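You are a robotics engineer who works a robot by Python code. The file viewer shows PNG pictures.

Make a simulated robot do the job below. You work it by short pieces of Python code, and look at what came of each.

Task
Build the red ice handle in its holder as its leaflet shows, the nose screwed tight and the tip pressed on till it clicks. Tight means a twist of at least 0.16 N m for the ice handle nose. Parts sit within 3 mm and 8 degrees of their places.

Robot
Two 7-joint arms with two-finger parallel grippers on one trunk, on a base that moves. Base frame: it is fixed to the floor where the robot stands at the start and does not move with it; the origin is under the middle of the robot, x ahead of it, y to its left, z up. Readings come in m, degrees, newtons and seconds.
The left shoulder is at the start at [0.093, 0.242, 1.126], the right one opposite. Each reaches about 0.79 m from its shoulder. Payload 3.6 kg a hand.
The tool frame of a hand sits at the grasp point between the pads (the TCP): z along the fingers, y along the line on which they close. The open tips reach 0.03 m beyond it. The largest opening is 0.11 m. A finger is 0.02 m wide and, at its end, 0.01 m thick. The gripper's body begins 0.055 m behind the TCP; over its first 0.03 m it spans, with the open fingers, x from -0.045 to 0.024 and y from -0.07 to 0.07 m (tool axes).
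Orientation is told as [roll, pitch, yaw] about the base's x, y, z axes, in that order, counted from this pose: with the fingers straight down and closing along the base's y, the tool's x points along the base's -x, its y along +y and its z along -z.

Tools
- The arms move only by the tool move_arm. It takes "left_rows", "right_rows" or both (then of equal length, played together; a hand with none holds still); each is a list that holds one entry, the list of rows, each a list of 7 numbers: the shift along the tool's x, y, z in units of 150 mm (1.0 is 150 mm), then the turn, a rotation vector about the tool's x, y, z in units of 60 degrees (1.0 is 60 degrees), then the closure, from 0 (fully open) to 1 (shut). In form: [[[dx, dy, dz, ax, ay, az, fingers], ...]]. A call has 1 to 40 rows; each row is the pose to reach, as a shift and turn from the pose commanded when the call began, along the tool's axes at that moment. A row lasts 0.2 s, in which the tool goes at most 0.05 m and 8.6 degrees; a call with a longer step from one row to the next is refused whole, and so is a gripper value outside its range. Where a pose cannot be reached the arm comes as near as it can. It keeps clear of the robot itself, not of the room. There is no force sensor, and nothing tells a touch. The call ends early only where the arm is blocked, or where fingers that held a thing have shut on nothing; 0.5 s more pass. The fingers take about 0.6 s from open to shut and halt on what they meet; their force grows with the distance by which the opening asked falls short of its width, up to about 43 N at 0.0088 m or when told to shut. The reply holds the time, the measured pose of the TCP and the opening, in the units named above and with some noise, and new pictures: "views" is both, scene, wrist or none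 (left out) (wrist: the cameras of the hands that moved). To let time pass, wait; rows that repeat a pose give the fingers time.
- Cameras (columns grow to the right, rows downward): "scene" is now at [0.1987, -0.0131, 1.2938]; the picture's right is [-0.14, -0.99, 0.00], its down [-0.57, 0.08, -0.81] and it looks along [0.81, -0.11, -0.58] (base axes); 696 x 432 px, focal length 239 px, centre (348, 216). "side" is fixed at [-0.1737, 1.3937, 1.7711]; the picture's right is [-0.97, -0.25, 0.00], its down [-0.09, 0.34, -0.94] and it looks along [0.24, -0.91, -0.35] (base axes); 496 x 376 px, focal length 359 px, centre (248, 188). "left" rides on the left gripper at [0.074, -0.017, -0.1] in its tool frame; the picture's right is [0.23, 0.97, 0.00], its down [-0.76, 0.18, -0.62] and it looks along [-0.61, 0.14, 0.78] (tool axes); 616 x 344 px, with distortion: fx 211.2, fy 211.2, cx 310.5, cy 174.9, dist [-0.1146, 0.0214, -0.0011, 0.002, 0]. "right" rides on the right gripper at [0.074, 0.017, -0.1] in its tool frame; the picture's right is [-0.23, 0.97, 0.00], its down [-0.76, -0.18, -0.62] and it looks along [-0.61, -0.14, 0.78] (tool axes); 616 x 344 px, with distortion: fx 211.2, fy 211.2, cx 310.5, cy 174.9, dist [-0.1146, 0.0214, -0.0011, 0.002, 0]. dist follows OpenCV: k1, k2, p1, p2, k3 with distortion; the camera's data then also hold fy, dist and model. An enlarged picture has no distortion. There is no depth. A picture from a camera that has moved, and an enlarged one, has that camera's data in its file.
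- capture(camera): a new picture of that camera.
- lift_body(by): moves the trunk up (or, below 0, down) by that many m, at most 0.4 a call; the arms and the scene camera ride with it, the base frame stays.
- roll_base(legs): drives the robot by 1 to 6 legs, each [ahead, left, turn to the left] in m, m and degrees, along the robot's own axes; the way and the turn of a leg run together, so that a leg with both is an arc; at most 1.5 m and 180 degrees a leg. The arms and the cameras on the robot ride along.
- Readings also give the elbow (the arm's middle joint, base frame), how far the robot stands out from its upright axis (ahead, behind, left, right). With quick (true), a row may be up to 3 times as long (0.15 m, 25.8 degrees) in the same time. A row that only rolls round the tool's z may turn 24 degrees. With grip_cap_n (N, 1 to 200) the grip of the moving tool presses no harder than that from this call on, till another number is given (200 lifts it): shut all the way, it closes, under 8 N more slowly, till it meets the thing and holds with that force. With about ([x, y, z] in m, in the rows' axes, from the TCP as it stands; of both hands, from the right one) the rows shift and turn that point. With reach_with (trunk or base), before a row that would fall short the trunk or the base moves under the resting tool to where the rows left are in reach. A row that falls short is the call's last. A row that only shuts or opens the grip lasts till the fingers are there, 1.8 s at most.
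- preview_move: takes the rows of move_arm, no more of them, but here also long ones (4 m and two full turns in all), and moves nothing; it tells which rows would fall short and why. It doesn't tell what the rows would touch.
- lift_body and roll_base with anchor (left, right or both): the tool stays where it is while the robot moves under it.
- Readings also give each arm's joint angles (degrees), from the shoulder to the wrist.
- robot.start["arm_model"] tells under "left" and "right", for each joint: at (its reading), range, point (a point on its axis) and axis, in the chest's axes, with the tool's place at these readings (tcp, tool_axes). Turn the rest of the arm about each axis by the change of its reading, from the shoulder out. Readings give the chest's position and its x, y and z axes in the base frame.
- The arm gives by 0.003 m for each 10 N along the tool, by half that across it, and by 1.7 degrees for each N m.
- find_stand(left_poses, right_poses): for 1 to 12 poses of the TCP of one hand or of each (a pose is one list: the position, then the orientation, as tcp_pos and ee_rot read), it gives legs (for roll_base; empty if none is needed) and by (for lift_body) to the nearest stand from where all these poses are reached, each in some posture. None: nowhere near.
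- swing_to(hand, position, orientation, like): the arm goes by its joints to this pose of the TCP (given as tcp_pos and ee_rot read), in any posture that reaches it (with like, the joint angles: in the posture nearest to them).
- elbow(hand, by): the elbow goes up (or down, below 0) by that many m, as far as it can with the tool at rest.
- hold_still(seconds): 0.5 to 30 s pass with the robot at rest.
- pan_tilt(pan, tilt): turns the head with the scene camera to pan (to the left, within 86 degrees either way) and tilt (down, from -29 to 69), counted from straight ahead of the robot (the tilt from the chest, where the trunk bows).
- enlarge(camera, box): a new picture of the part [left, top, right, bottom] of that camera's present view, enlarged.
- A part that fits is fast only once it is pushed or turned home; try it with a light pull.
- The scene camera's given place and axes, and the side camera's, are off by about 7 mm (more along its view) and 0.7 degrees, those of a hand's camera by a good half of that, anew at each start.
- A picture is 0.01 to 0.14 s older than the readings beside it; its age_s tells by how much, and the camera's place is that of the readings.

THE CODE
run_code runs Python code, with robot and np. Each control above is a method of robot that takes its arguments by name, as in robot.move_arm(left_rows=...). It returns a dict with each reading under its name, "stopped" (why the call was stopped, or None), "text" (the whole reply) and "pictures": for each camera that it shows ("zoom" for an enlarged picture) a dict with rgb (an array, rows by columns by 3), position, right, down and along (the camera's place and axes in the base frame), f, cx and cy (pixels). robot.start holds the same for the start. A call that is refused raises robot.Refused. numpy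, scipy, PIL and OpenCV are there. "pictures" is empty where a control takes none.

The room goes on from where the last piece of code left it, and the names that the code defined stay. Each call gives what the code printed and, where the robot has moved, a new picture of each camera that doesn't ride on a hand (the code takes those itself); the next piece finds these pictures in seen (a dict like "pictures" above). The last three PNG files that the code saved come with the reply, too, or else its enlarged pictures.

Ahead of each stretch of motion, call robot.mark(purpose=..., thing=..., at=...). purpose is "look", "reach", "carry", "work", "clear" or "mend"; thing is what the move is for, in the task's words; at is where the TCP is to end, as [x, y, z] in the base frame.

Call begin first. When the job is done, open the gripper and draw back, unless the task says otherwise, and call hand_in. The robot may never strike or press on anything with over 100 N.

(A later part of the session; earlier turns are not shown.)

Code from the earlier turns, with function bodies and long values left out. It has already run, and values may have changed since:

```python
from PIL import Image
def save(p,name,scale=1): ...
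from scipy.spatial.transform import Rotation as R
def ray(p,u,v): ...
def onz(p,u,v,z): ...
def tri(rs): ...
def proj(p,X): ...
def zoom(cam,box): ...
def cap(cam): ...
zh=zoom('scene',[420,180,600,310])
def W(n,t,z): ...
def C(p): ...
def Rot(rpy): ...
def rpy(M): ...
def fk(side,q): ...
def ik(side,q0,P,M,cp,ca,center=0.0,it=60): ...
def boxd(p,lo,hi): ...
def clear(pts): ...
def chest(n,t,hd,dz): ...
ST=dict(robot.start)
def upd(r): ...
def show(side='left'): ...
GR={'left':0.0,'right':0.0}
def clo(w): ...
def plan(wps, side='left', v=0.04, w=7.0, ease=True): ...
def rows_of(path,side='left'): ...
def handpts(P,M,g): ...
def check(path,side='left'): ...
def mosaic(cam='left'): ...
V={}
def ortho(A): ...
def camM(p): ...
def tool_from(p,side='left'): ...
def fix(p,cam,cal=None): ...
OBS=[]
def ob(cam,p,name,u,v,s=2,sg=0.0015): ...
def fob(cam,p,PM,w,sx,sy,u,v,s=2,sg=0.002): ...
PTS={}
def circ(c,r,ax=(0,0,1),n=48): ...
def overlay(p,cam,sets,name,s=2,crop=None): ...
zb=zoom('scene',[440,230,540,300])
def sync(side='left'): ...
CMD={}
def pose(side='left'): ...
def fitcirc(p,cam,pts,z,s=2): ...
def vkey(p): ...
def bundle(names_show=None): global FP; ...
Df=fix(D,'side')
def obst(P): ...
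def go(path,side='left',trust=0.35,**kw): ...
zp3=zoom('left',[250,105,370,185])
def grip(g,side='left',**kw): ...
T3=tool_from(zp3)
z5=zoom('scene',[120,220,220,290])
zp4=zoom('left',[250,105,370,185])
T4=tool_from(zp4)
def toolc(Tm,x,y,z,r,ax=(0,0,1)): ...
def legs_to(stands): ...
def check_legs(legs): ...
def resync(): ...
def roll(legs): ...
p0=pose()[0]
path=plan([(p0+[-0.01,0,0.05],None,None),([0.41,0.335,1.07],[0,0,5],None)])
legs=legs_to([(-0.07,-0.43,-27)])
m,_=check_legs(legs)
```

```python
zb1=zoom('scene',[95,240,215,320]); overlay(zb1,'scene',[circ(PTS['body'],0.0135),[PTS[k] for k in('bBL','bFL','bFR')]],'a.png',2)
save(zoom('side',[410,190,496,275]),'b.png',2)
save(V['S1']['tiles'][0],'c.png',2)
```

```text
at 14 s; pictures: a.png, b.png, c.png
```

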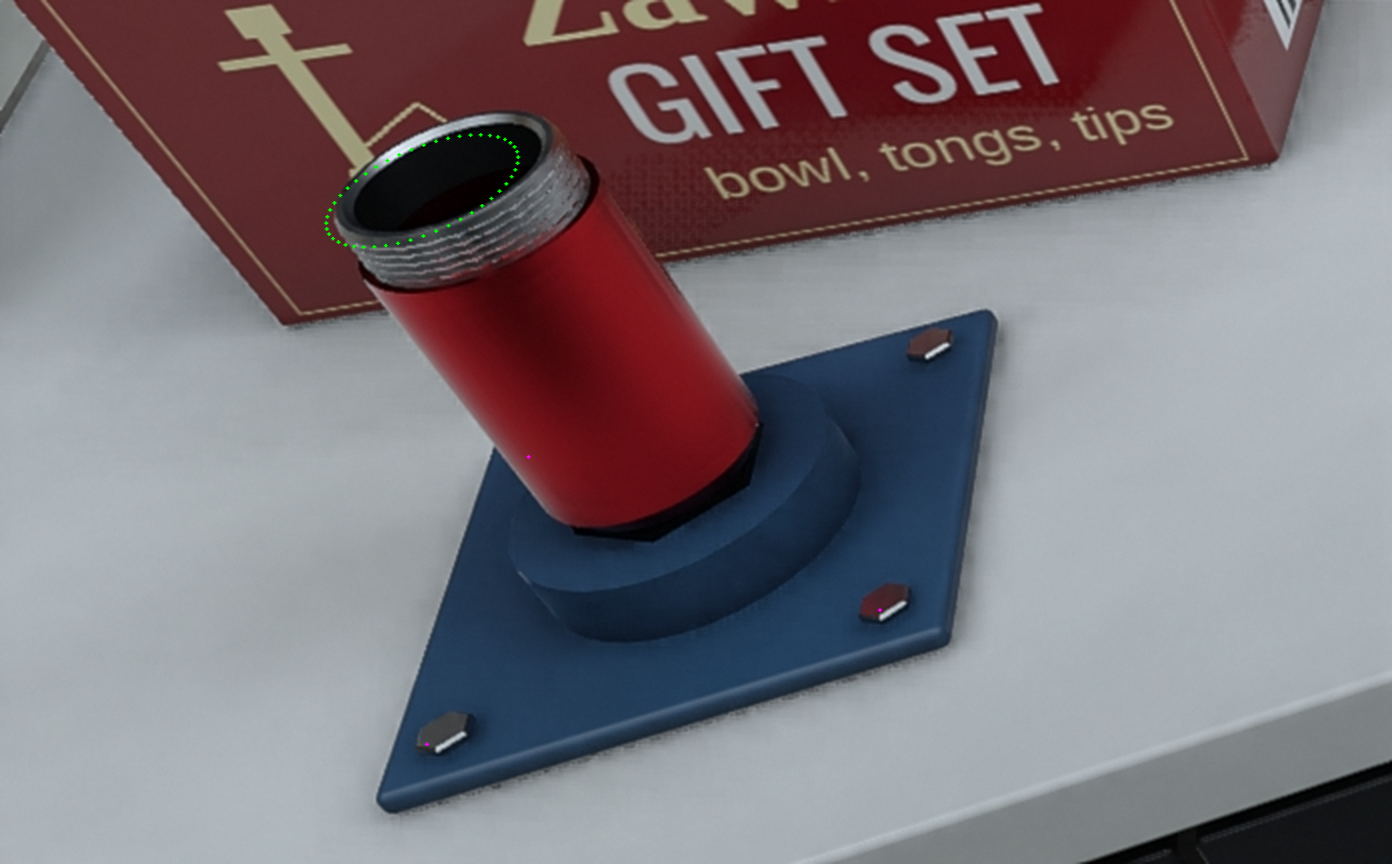

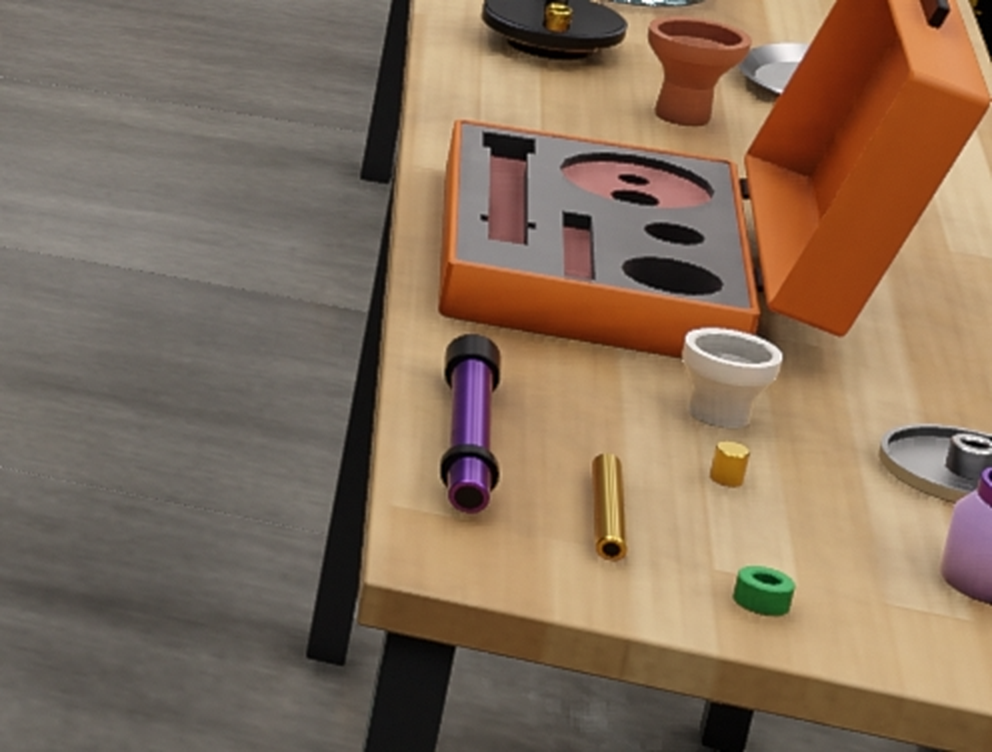

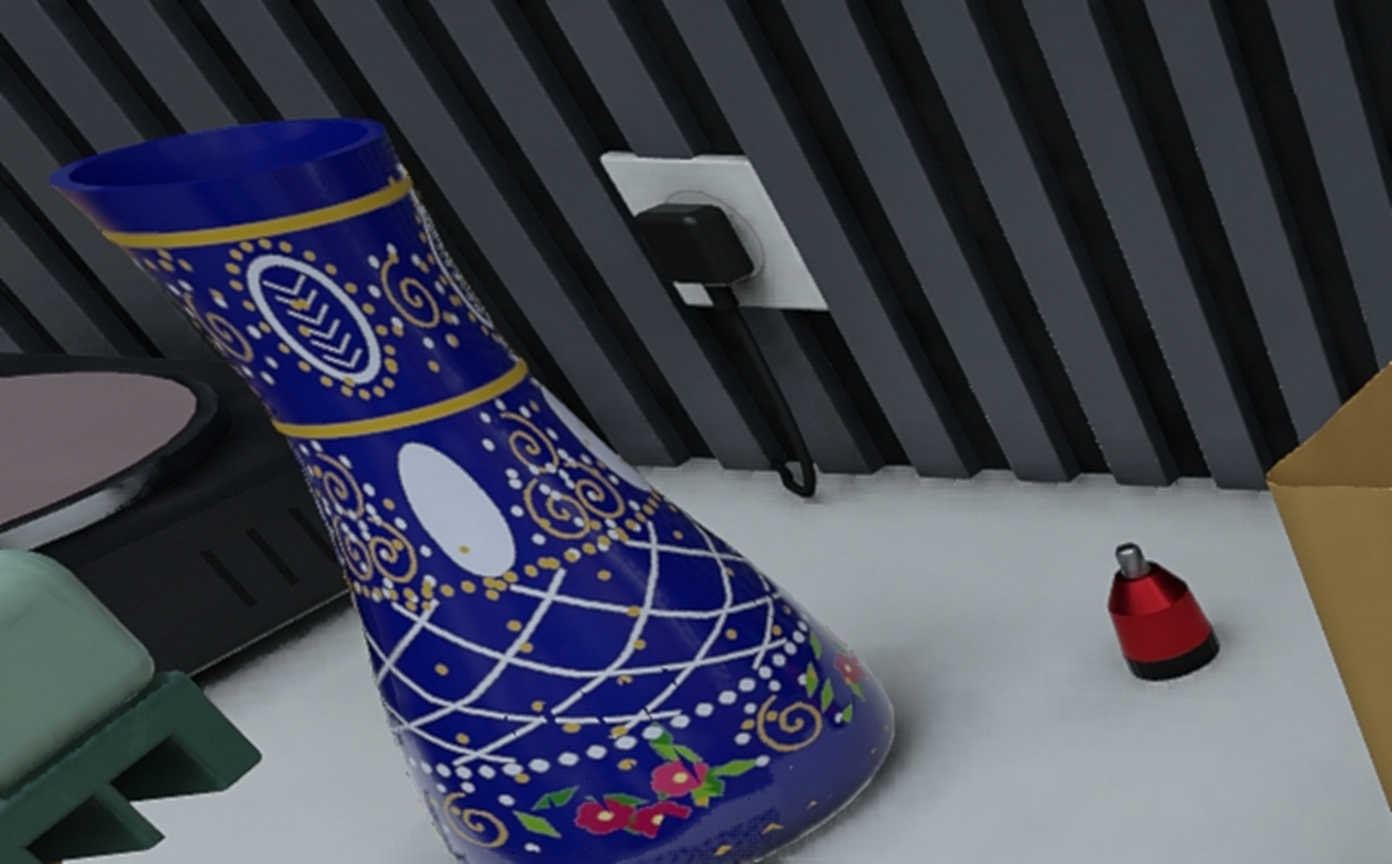

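```python
ob('scene',zb1,'body',446,177);ob('scene',zb1,'bFL',444,729);ob('scene',zb1,'bFR',884,599);ob('scene',zb1,'bBR',929,341)
OBS[:]=[o for o in OBS if not(o[0]=='scene' and o[1]['f']==zh['f'])]
ob('scene',zb,'body',748,170);ob('scene',zb,'bFL',427,697);ob('scene',zb,'bFR',834,719);ob('scene',zb,'bBL',304,403)
ob('left',zp3,'plug2',559,402); ob('scene',z5,'plug2',655,610)
fob('scene',z5,T3,0.0495,1,1,503,708);fob('scene',z5,T3,0.0495,-1,1,563,627);fob('scene',z5,T3,0.0495,1,-1,793,693)
bundle(['body','bFL','bFR','bBL','bBR'][:4]+['plug2']) if OBS.remove([o for o in OBS if o[2]=='bBR'][0]) is None else 0
```

```text
Traceback (most recent call last):
  File "code24", line 7, in <module>
    bundle(['body','bFL','bFR','bBL','bBR'][:4]+['plug2']) if OBS.remove([o for o in OBS if o[2]=='bBR'][0]) is None else 0
                                                              ~~~~~~~~~~^^^^^^^^^^^^^^^^^^^^^^^^^^^^^^^^^^^^
ValueError: The truth value of an array with more than one element is ambiguous. Use a.any() or a.all()
at 14 s; pictures: none, as the robot has not moved
```

```python
OBS[:]=[o for o in OBS if o[2]!='bBR']
bundle(['body','bFL','bFR','bBL','plug2'])
B=PTS['body'].copy(); Mh=Rot([0,0,-22])
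path=plan([(B+[-0.02,0.008,0.042+0.04],Mh,None),(B+[0,0,0.042+0.025],Mh,None)]); check(path)
robot.mark(purpose='carry',thing='white plug of the ice handle',at=list(map(float,B+[0,0,0.033])))
r=go(path); z6=zoom('left',[240,75,380,175]); T6=tool_from(z6)
overlay(z6,'left',[circ(B,0.0135),[PTS[k] for k in('bBL','bFL','bFR')],toolc(T6,0,0,0.018,0.0114)],'a.png',2)
z7=zoom('scene',[75,210,195,300]); overlay(z7,'scene',[circ(B,0.0135),toolc(T6,0,0,0.0405,0.0128)],'b.png',2)
V['L6']=mosaic('left'); save(V['L6']['full'],'c.png',2)
```

```text
scene [-0.6  0.7 -5.5] [-0.5   0.89  0.04] +- [2.4 1.6 1.9] [0.17 0.15 0.12]
side [-1.7  0.1 -0.2] [-0.49 -0.27  0.4 ] +- [5.7 5.6 5.4] [0.17 0.17 0.26]
left [ 3.5  1.3 -3. ] [ 0.04 -0.04  0.02] +- [0.6 0.6 0.9] [0.17 0.19 0.14]
right [-0.1  1.6  1.6] [-0.1   0.01 -0.14] +- [2.5 2.3 2.8] [0.26 0.26 0.28]
finger [0.0097 0.0006 0.0301]
bBL [ 0.5514 -0.3416  0.8655] [0.0047 0.0046 0.0055] [ 0.6104 -0.2195  0.8655]
bFL [ 0.4825 -0.3259  0.8659] [0.0023 0.0012 0.0022] [ 0.5398 -0.2185  0.8659]
bFR [ 0.4672 -0.3947  0.8666] [0.0022 0.0012 0.0022] [ 0.539  -0.2889  0.8666]
body [ 0.5078 -0.3675  0.9639] [0.0023 0.0011 0.0019] [ 0.5731 -0.2539  0.9639]
plug2 [0.6128 0.3299 0.8826] [0.0007 0.0006 0.0015] [0.5308 0.4501 0.8826]
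rms 0.3782550822233355 []
rows 6 arm (0.05, 'wrist', 'shelf', 5) hand (0.066, 'box', 5) ikerr 0.0 q [ 117.   49.  -96.   78.  139. -119.   75.]
every row is in reach
t 15.2 stopped None tcp [0.5077, -0.3654, 1.0297] [ 0.5726 -0.2519  1.0297] rot [-0.2, 0.1, -22.2] w 0.0242 
  q [116.7, 49.1, -96.3, 78.3, 139.5, -119.5, 75.1] elbow [ 0.3483 -0.0716  1.1833] base [-0.1627, -0.4058, -27.5] chest [-0.0959, -0.4411, 1.1303]
  aim [ 0.5078 -0.3675  1.0309] err mm [ 0.7  1.2 -1.4] cam-tcp [ 0.5093 -0.3674  1.0293] rot err [-0.15  0.24 -0.22]
at 15 s; pictures: scene, side, a.png, b.png, c.png
```

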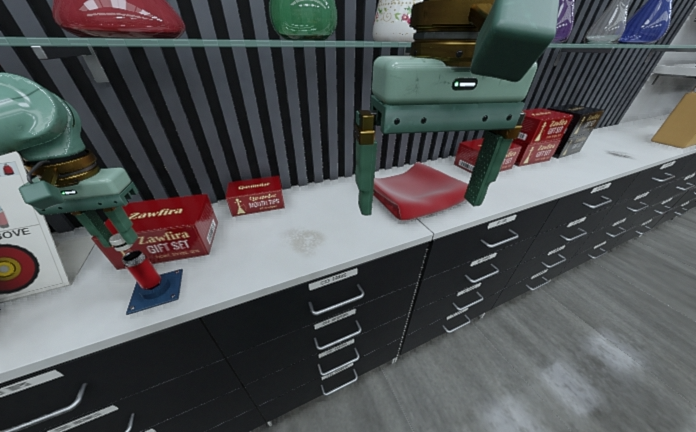

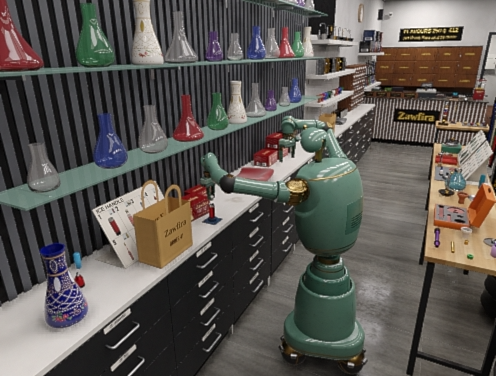

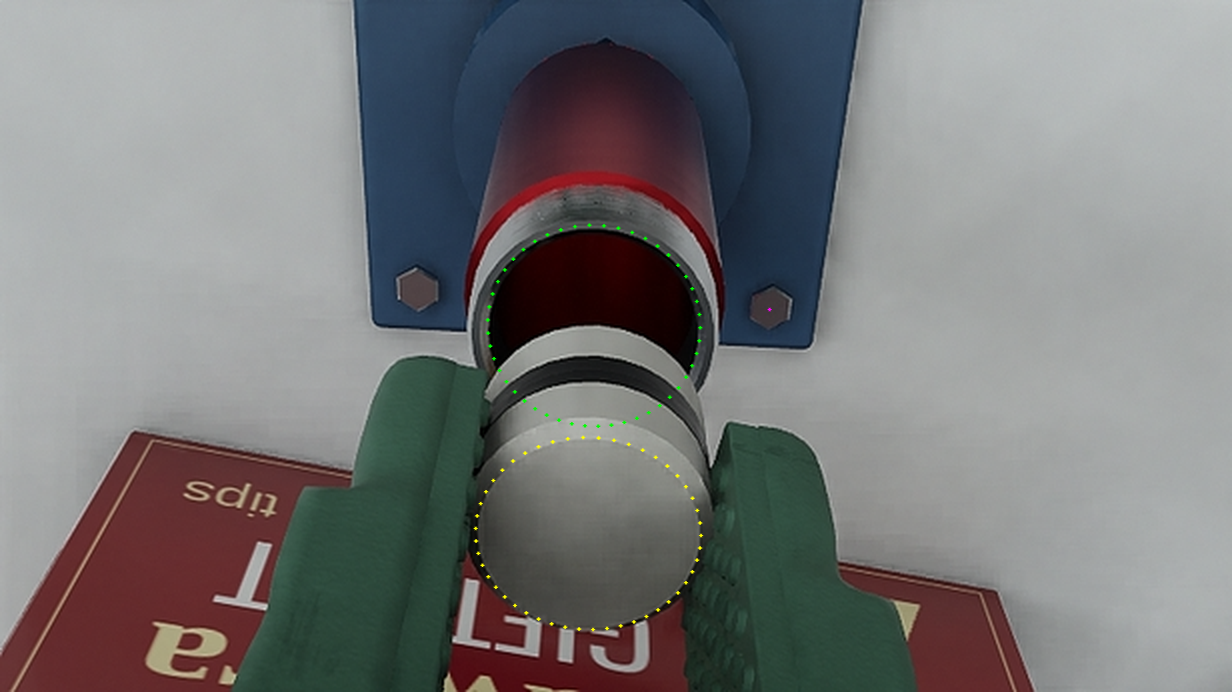

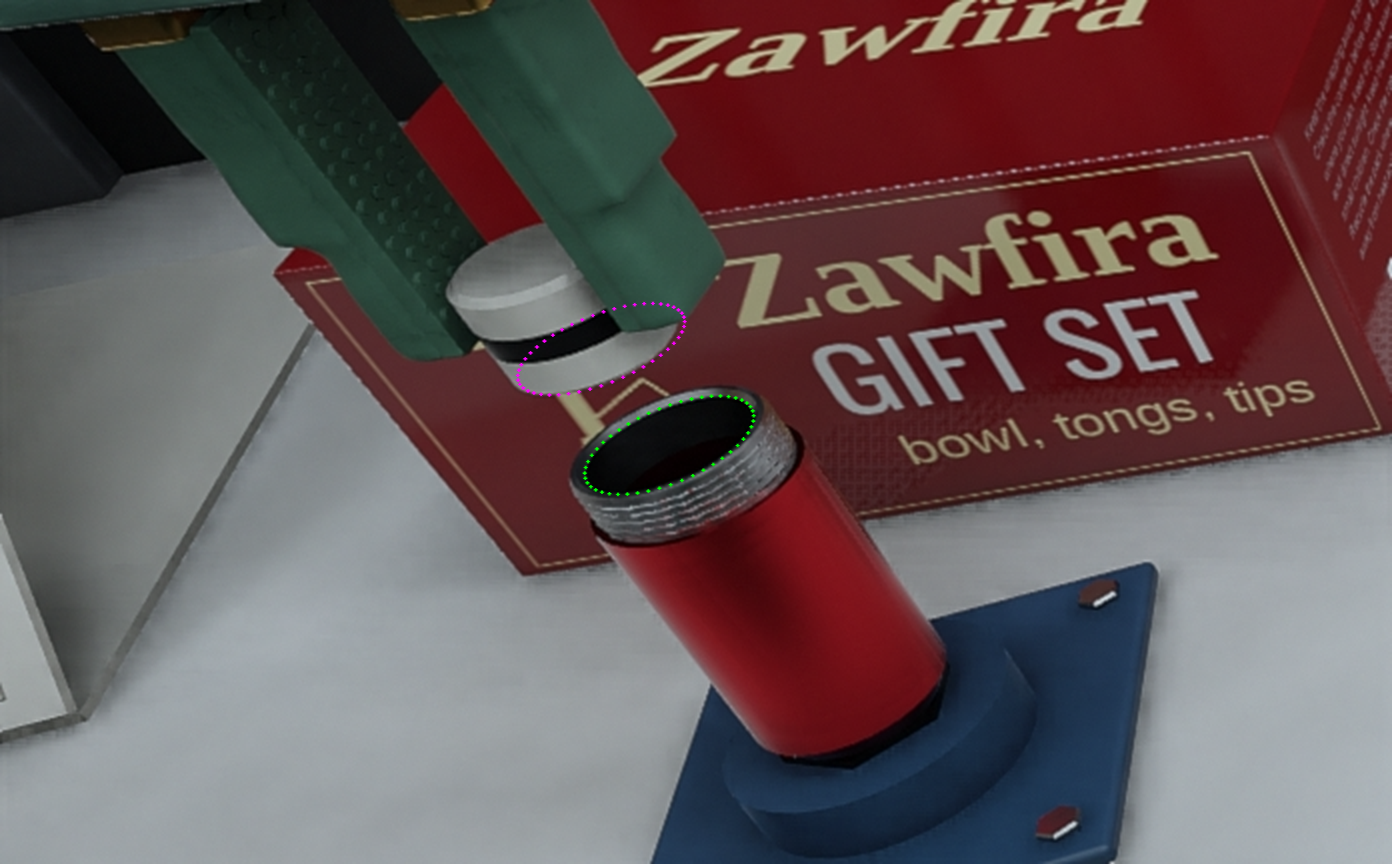

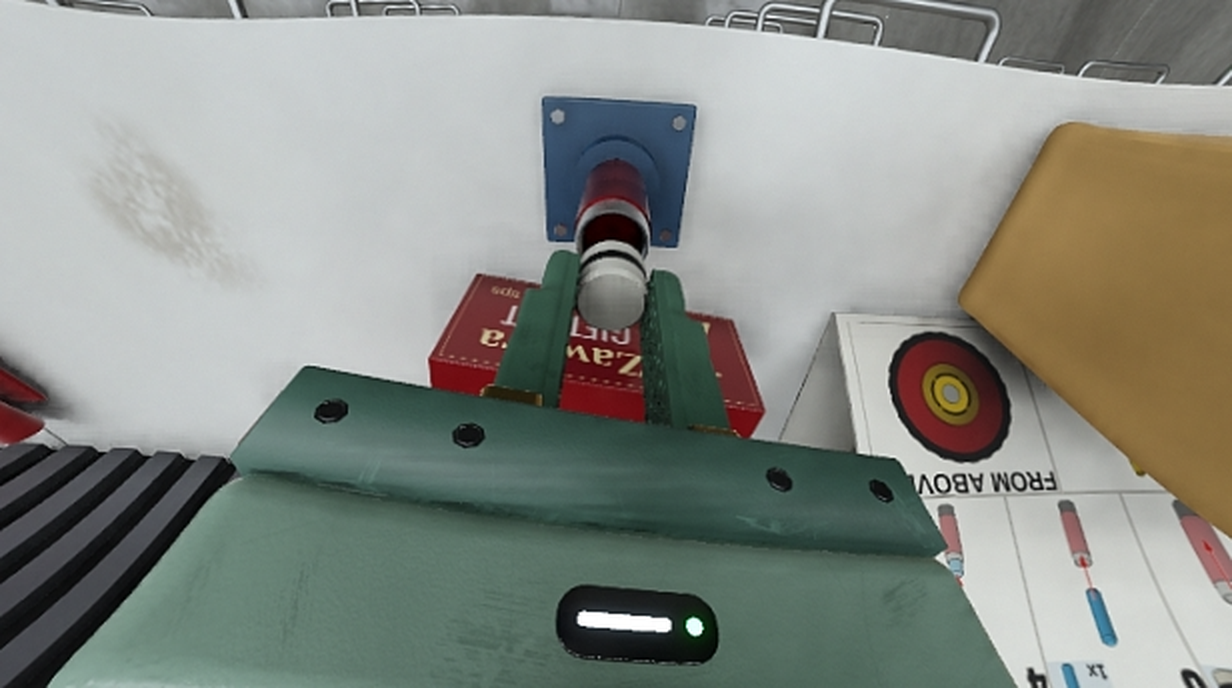

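```python
zl2=zoom('left',[450,210,616,344]); Image.fromarray(zl2['rgb'][::-1,::-1]).resize((1232,692),Image.LANCZOS).save('a.png')
z8=zoom('left',[270,90,345,140]); overlay(z8,'left',[circ(B,0.0135),circ(B,0.015)],'b.png',2)
z9=zoom('side',[185,183,239,224]); overlay(z9,'side',[circ(B,0.0135,n=16),toolc(T6,0,0,0.0405,0.0128)[::3]],'c.png',3,(130,40,370,300))
```

```text
at 15 s; pictures: a.png, b.png, c.png
```

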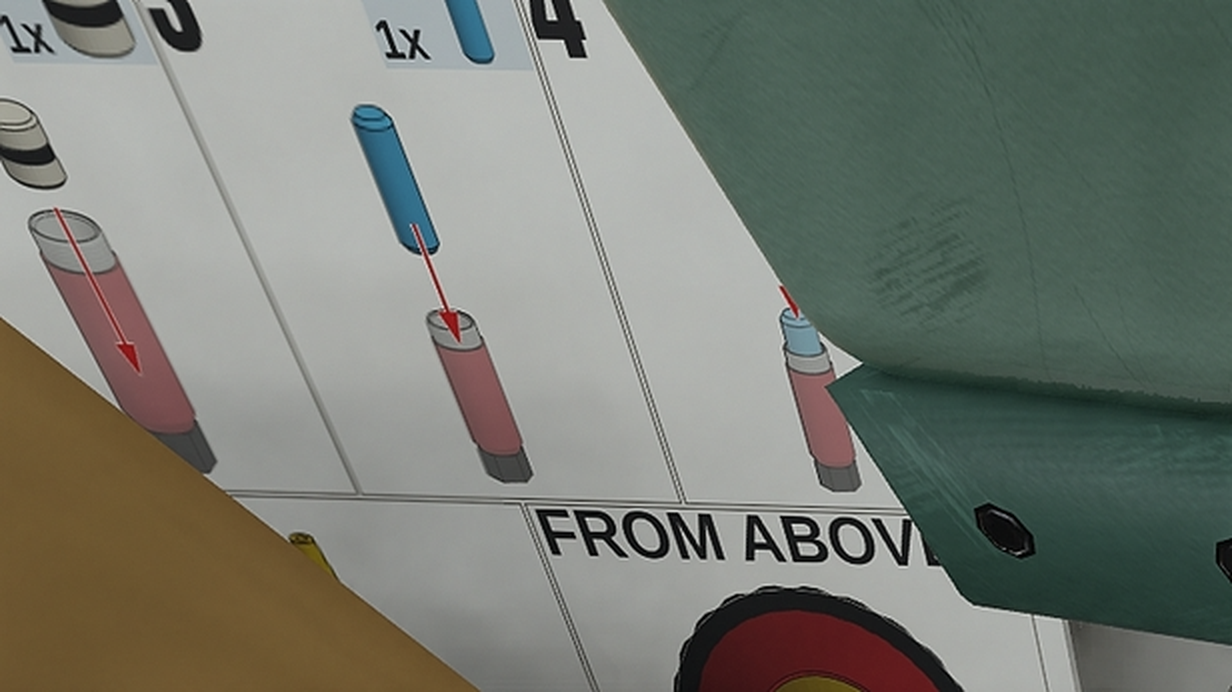

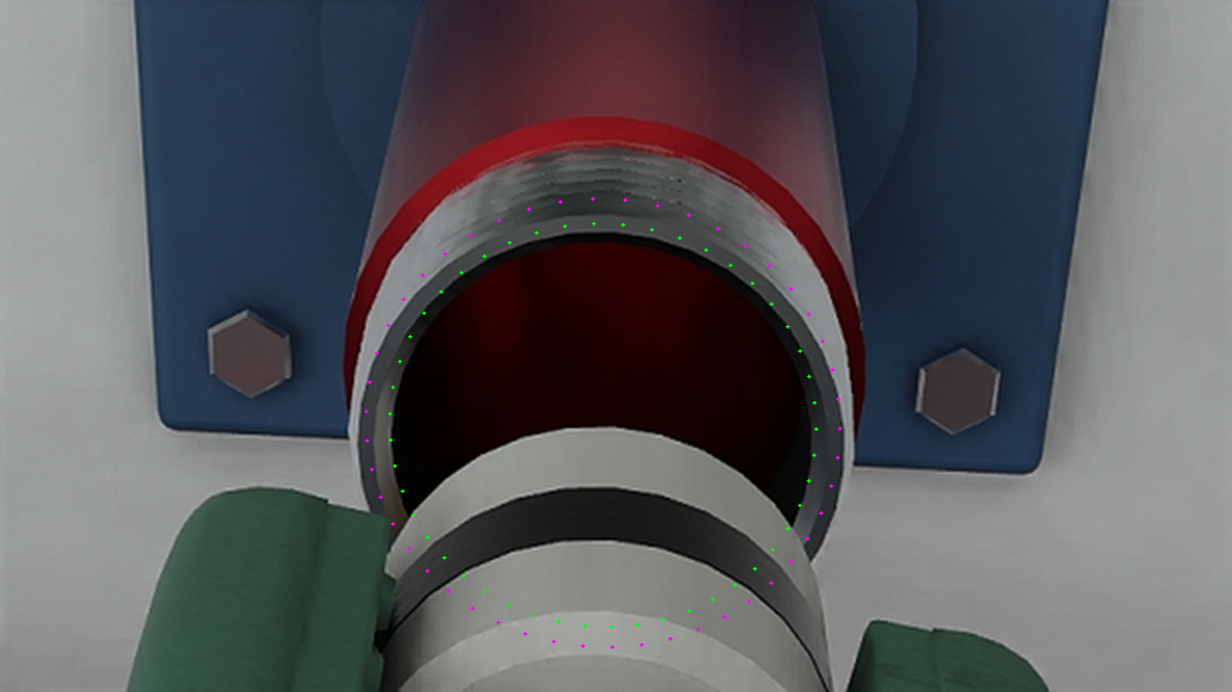

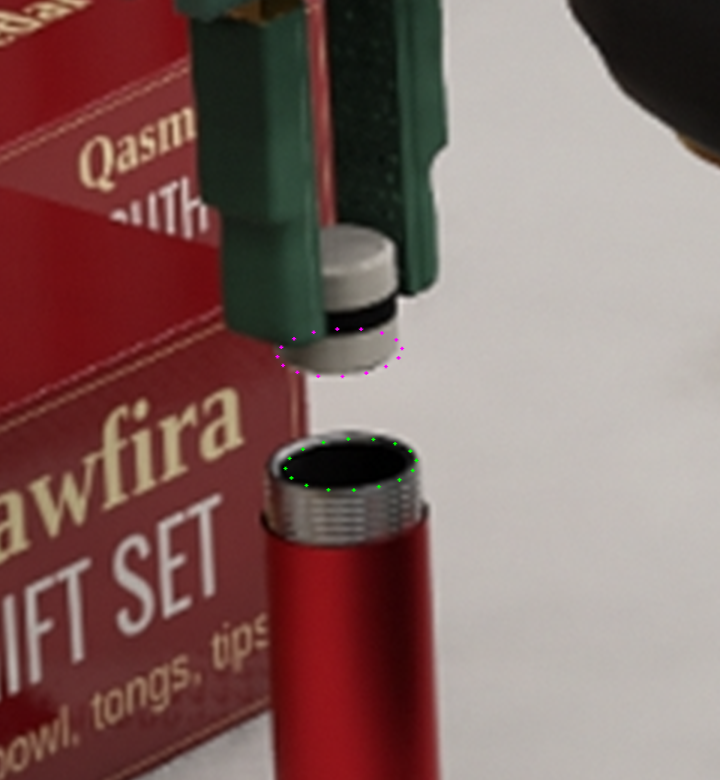

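```python
p0,M0=pose(); d=np.array([-0.0005,-0.0002,0])
path=[(p0+d+[0,0,-dz],M0,1.0) for dz in(0.007,0.015,0.020,0.024,0.028,0.033)]
r=go(path); z10=zoom('left',[250,95,370,175]); T10=tool_from(z10)
overlay(z10,'left',[circ(B+[0.0008,-0.0002,0],0.0135),toolc(T10,0,0,0.018,0.0114)],'a.png',2)
save(zoom('scene',[85,215,195,290]),'b.png',2)
```

```text
t 16.7 stopped None tcp [0.5082, -0.367, 0.9967] [ 0.5734 -0.2533  0.9967] rot [-0.2, 0.0, -22.2] w 0.0242 
  q [112.6, 50.2, -95.6, 80.4, 134.7, -114.9, 73.4] elbow [ 0.3485 -0.07    1.1654] base [-0.1627, -0.4059, -27.5] chest [-0.0958, -0.4412, 1.1302]
  aim [ 0.5076 -0.3673  0.9974] err mm [0.5 0.3 0. ] cam-tcp [ 0.5078 -0.367   0.9982] rot err [-0.08  0.01 -0.13]
at 17 s; pictures: scene, side, a.png, b.png
```

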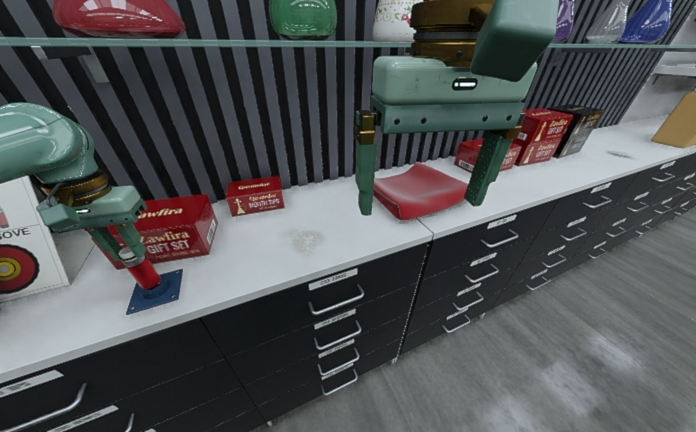

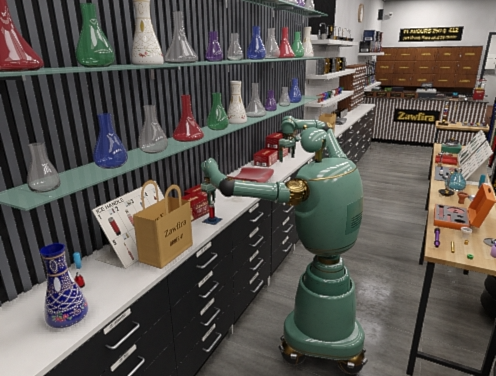

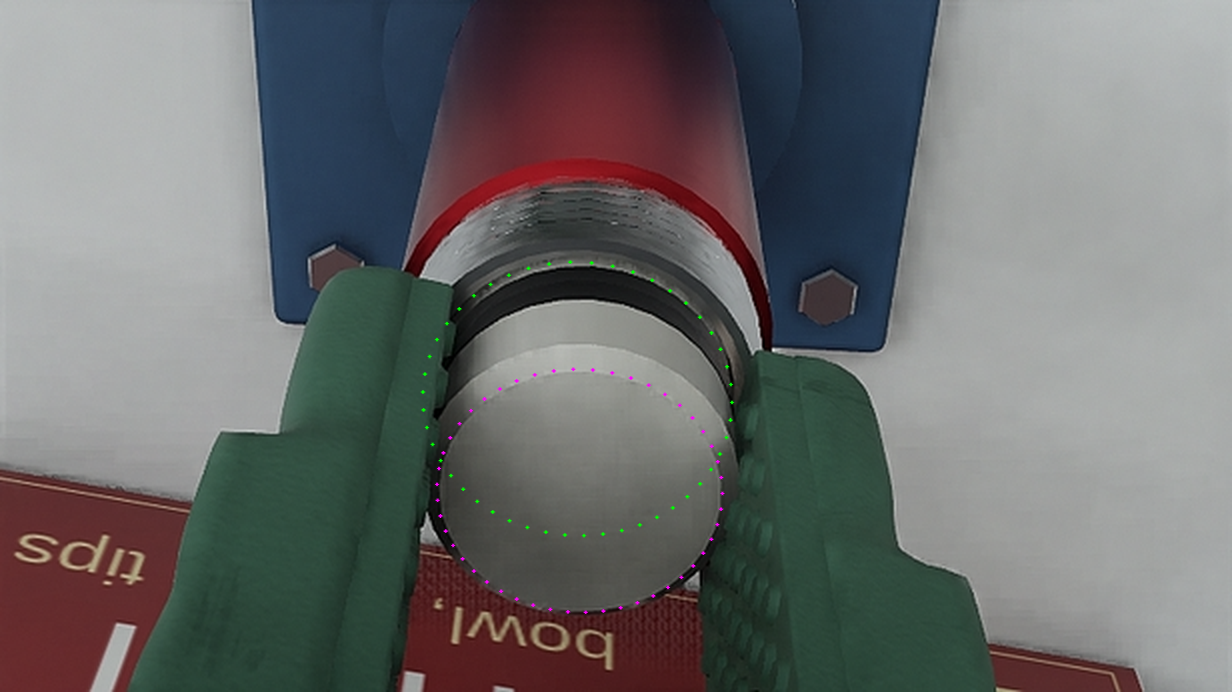

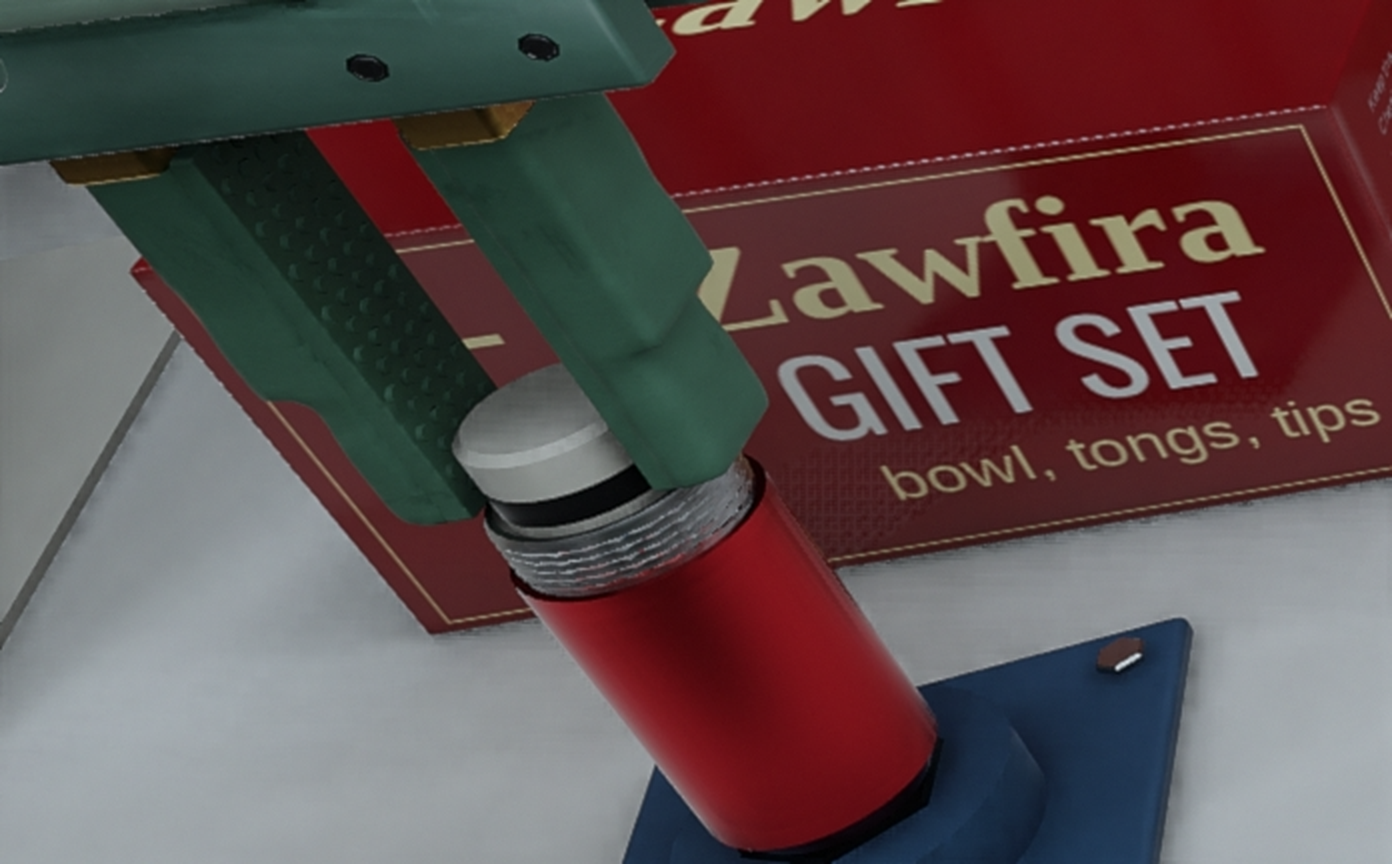

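```python
B=np.array([0.5082,-0.3671,0.9642])
robot.mark(purpose='clear',thing='white plug of the ice handle',at=list(map(float,W(0.45,-0.16,1.05))))
r=grip(clo(0.05)); save(zoom('left',[250,95,370,175]),'a.png',2); save(zoom('scene',[85,215,195,290]),'b.png',1)
```

```text
t 17.3 stopped None tcp [0.5082, -0.3658, 0.9982] [ 0.5731 -0.2521  0.9982] rot [-0.1, 0.2, -21.6] w 0.0499 
  q [112.6, 50.1, -95.7, 80.1, 134.8, -114.9, 73.8] elbow [ 0.3521 -0.0679  1.1669] base [-0.1627, -0.4058, -27.5] chest [-0.0959, -0.4411, 1.1303]
at 17 s; pictures: scene, side, a.png, b.png
```

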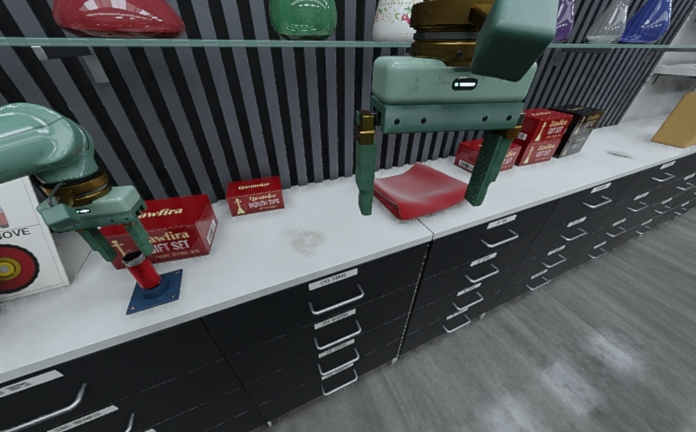

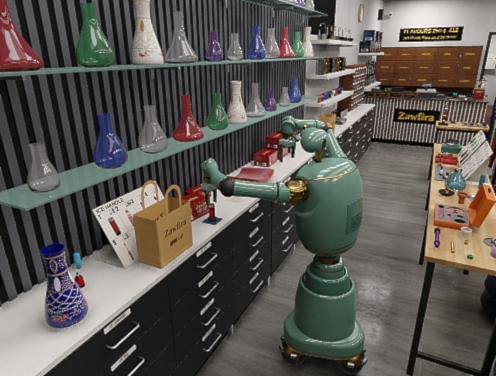

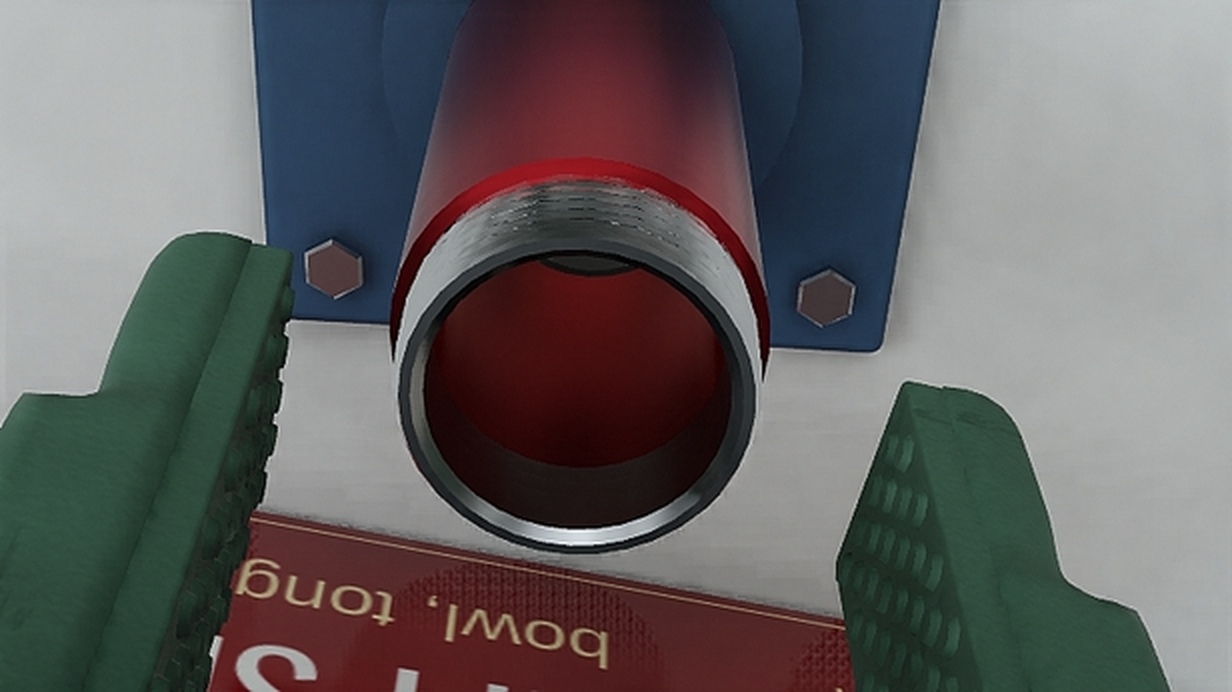

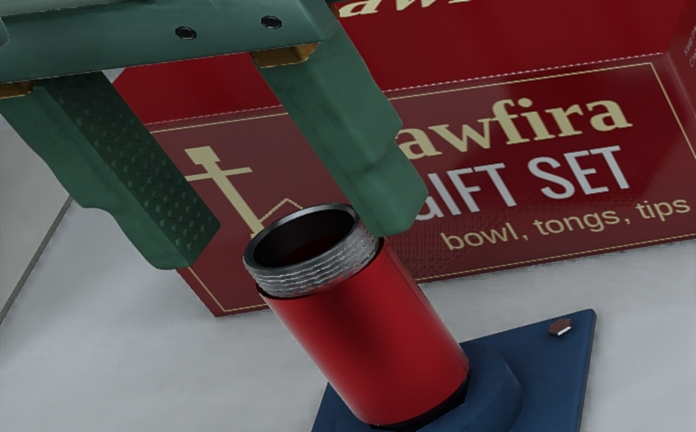

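```python
z11=zoom('left',[250,95,370,175]); T11=tool_from(z11)
fr=fitcirc(z11,'left',[(399,400),(420,325),(480,268),(580,239),(680,270),(738,330),(757,405),(735,480),(670,535),(580,553),(485,532),(420,475)],0.9642); print(fr,T11[0])
o,d=ray(fix(z11,'left'),595/2,276/2)
s_=np.linspace(0.1,0.3,2000); X=o+np.outer(s_,d); rr=np.linalg.norm(X[:,:2]-fr[0][:2],axis=1); i=np.where(rr<0.0128)[0][-1]; print('plug top edge',X[i])
ob('left',z11,'body',*fr[3]); ob('left',z11,'bBL',826,298); ob('left',z8,'bBL',958,392); ob('left',z11,'bBR',333,269); ob('left',z8,'bBR',249,355); ob('scene',zb1,'bBR',929,341)
p0=pose()[0]
path=plan([(p0+W(-0.015,0.005,0.035),[0,-4,-22],None),(W(0.445,-0.165,1.06),[0,-22,-17],None)]); check(path)
r=go(path)
legs=legs_to([(-0.07,0.10,-27.5),(0.07,0.17,-27.5)]); m,e=check_legs(legs)
V['L7']=mosaic('left'); save(V['L7']['full'],'a.png',2)
```

```text
(array([ 0.5092, -0.368 ,  0.9642]), np.float64(0.01552668397384672), np.float64(0.00037031503137544344), array([578.4098, 408.0728])) [ 0.5086 -0.3674  0.9978]
plug top edge [ 0.5219 -0.3693  0.9108]
rows 6 arm (0.068, 'wrist', 'shelf', 0) hand (0.061, 'box', 0) ikerr 0.0 q [ 126.   86.  -92.  127.  125. -114.   88.]
every row is in reach
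t 19.1 stopped None tcp [0.3997, -0.2538, 1.06] [ 0.4437 -0.1652  1.06  ] rot [0.3, -22.0, -16.7] w 0.0499 
  q [124.6, 85.6, -90.1, 127.5, 125.6, -114.7, 89.7] elbow [0.2084 0.0618 1.1489] base [-0.1627, -0.4059, -27.5] chest [-0.096, -0.441, 1.1303]
  aim [ 0.401  -0.2539  1.06  ] err mm [-0.5 -0.1  0.4] cam-tcp [ 0.4012 -0.2542  1.0608] rot err [ 0.25 -0.13  0.36]
[[-0.13728506888643288, 0.5128205555557644, 0.0], [0.11620157712372926, 0.10486750437555961, 0.0]] {'left arm': (0.054, 'wrist', 'handles'), 'left hand': (0.032, 'handles'), 'right arm': (0.129, 'wrist', 'handles'), 'right hand': (0.077, 'handles')} left tcp ends [0.5885 0.4357 1.06  ]
at 19 s; pictures: scene, side, a.png
```

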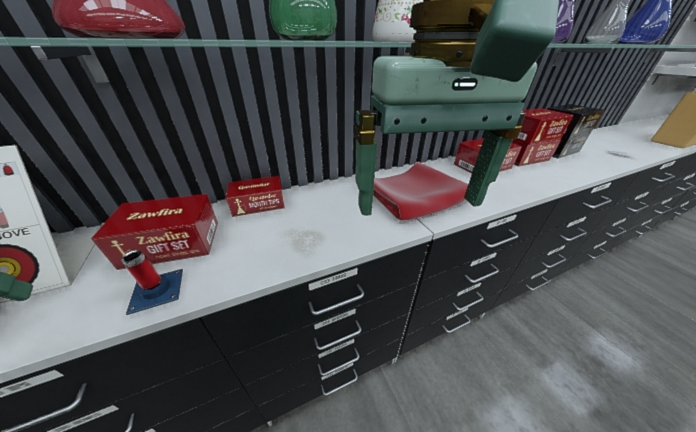

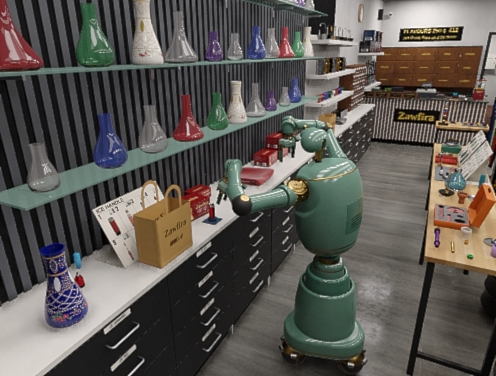

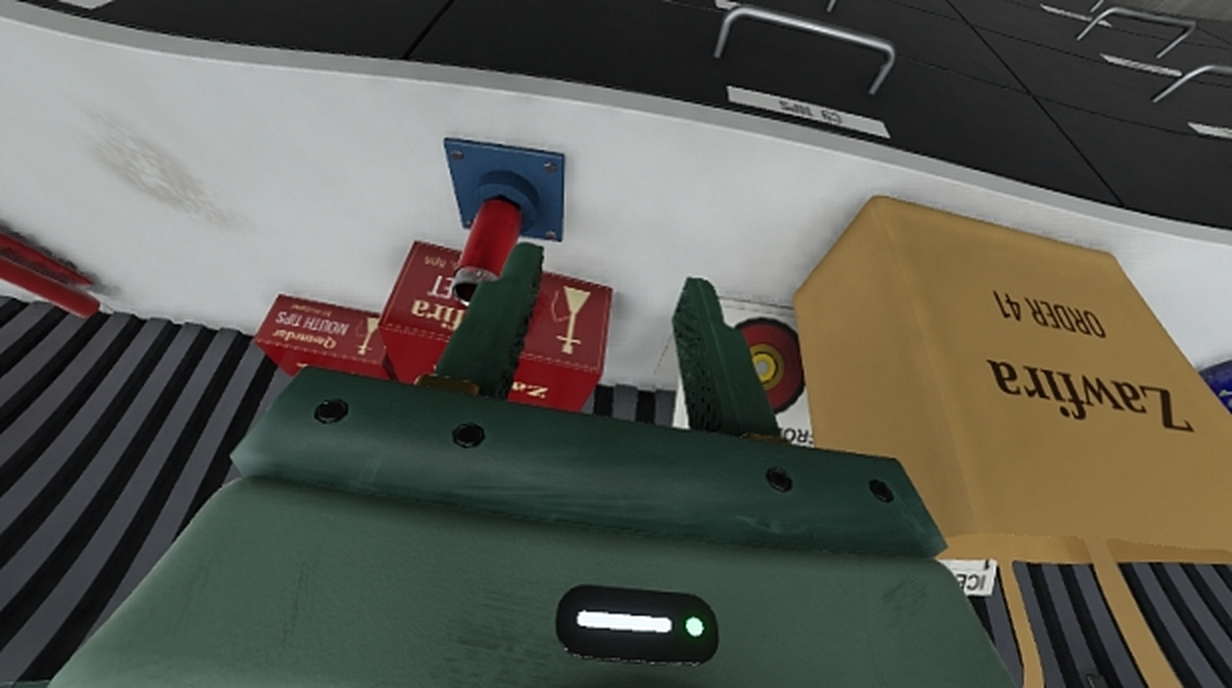

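```python
z12=zoom('left',[200,55,310,160]); V['L7']['z']=z12
legs=legs_to([(-0.08,0.125,-27.5),(0.07,0.175,-27.5)]); m,e=check_legs(legs)
robot.mark(purpose='reach',thing='blue insert of the ice handle',at=list(map(float,W(0.855,0.425,0.945))))
if m>0.035:
    r=roll(legs); V['L8']=mosaic('left'); save(V['L8']['full'],'a.png',2); V['R2']=mosaic('right'); save(V['R2']['full'],'b.png',2); save(zoom('scene',[0,100,330,330]),'c.png',2)
```

```text
[[-0.15360233282047556, 0.5342389331251975, 0.0], [0.13118264917738062, 0.08826727907216966, 0.0]] {'left arm': (0.06, 'wrist', 'handles'), 'left hand': (0.036, 'handles'), 'right arm': (0.125, 'wrist', 'handles'), 'right hand': (0.072, 'handles')} left tcp ends [0.5885 0.4407 1.06  ]
t 24.9 stopped None tcp [0.6655, 0.306, 1.0608] [0.5873 0.4377 1.0608] rot [0.3, -21.8, -16.8] w 0.0499 
  q [124.6, 85.5, -90.1, 127.3, 125.7, -114.8, 89.7] elbow [0.3507 0.6645 1.1475] base [0.1027, 0.1566, -27.3] chest [0.169, 0.121, 1.13]
  base nt [  0.0679   0.1745 -27.3   ]
at 25 s; pictures: scene, side, a.png, b.png, c.png
```

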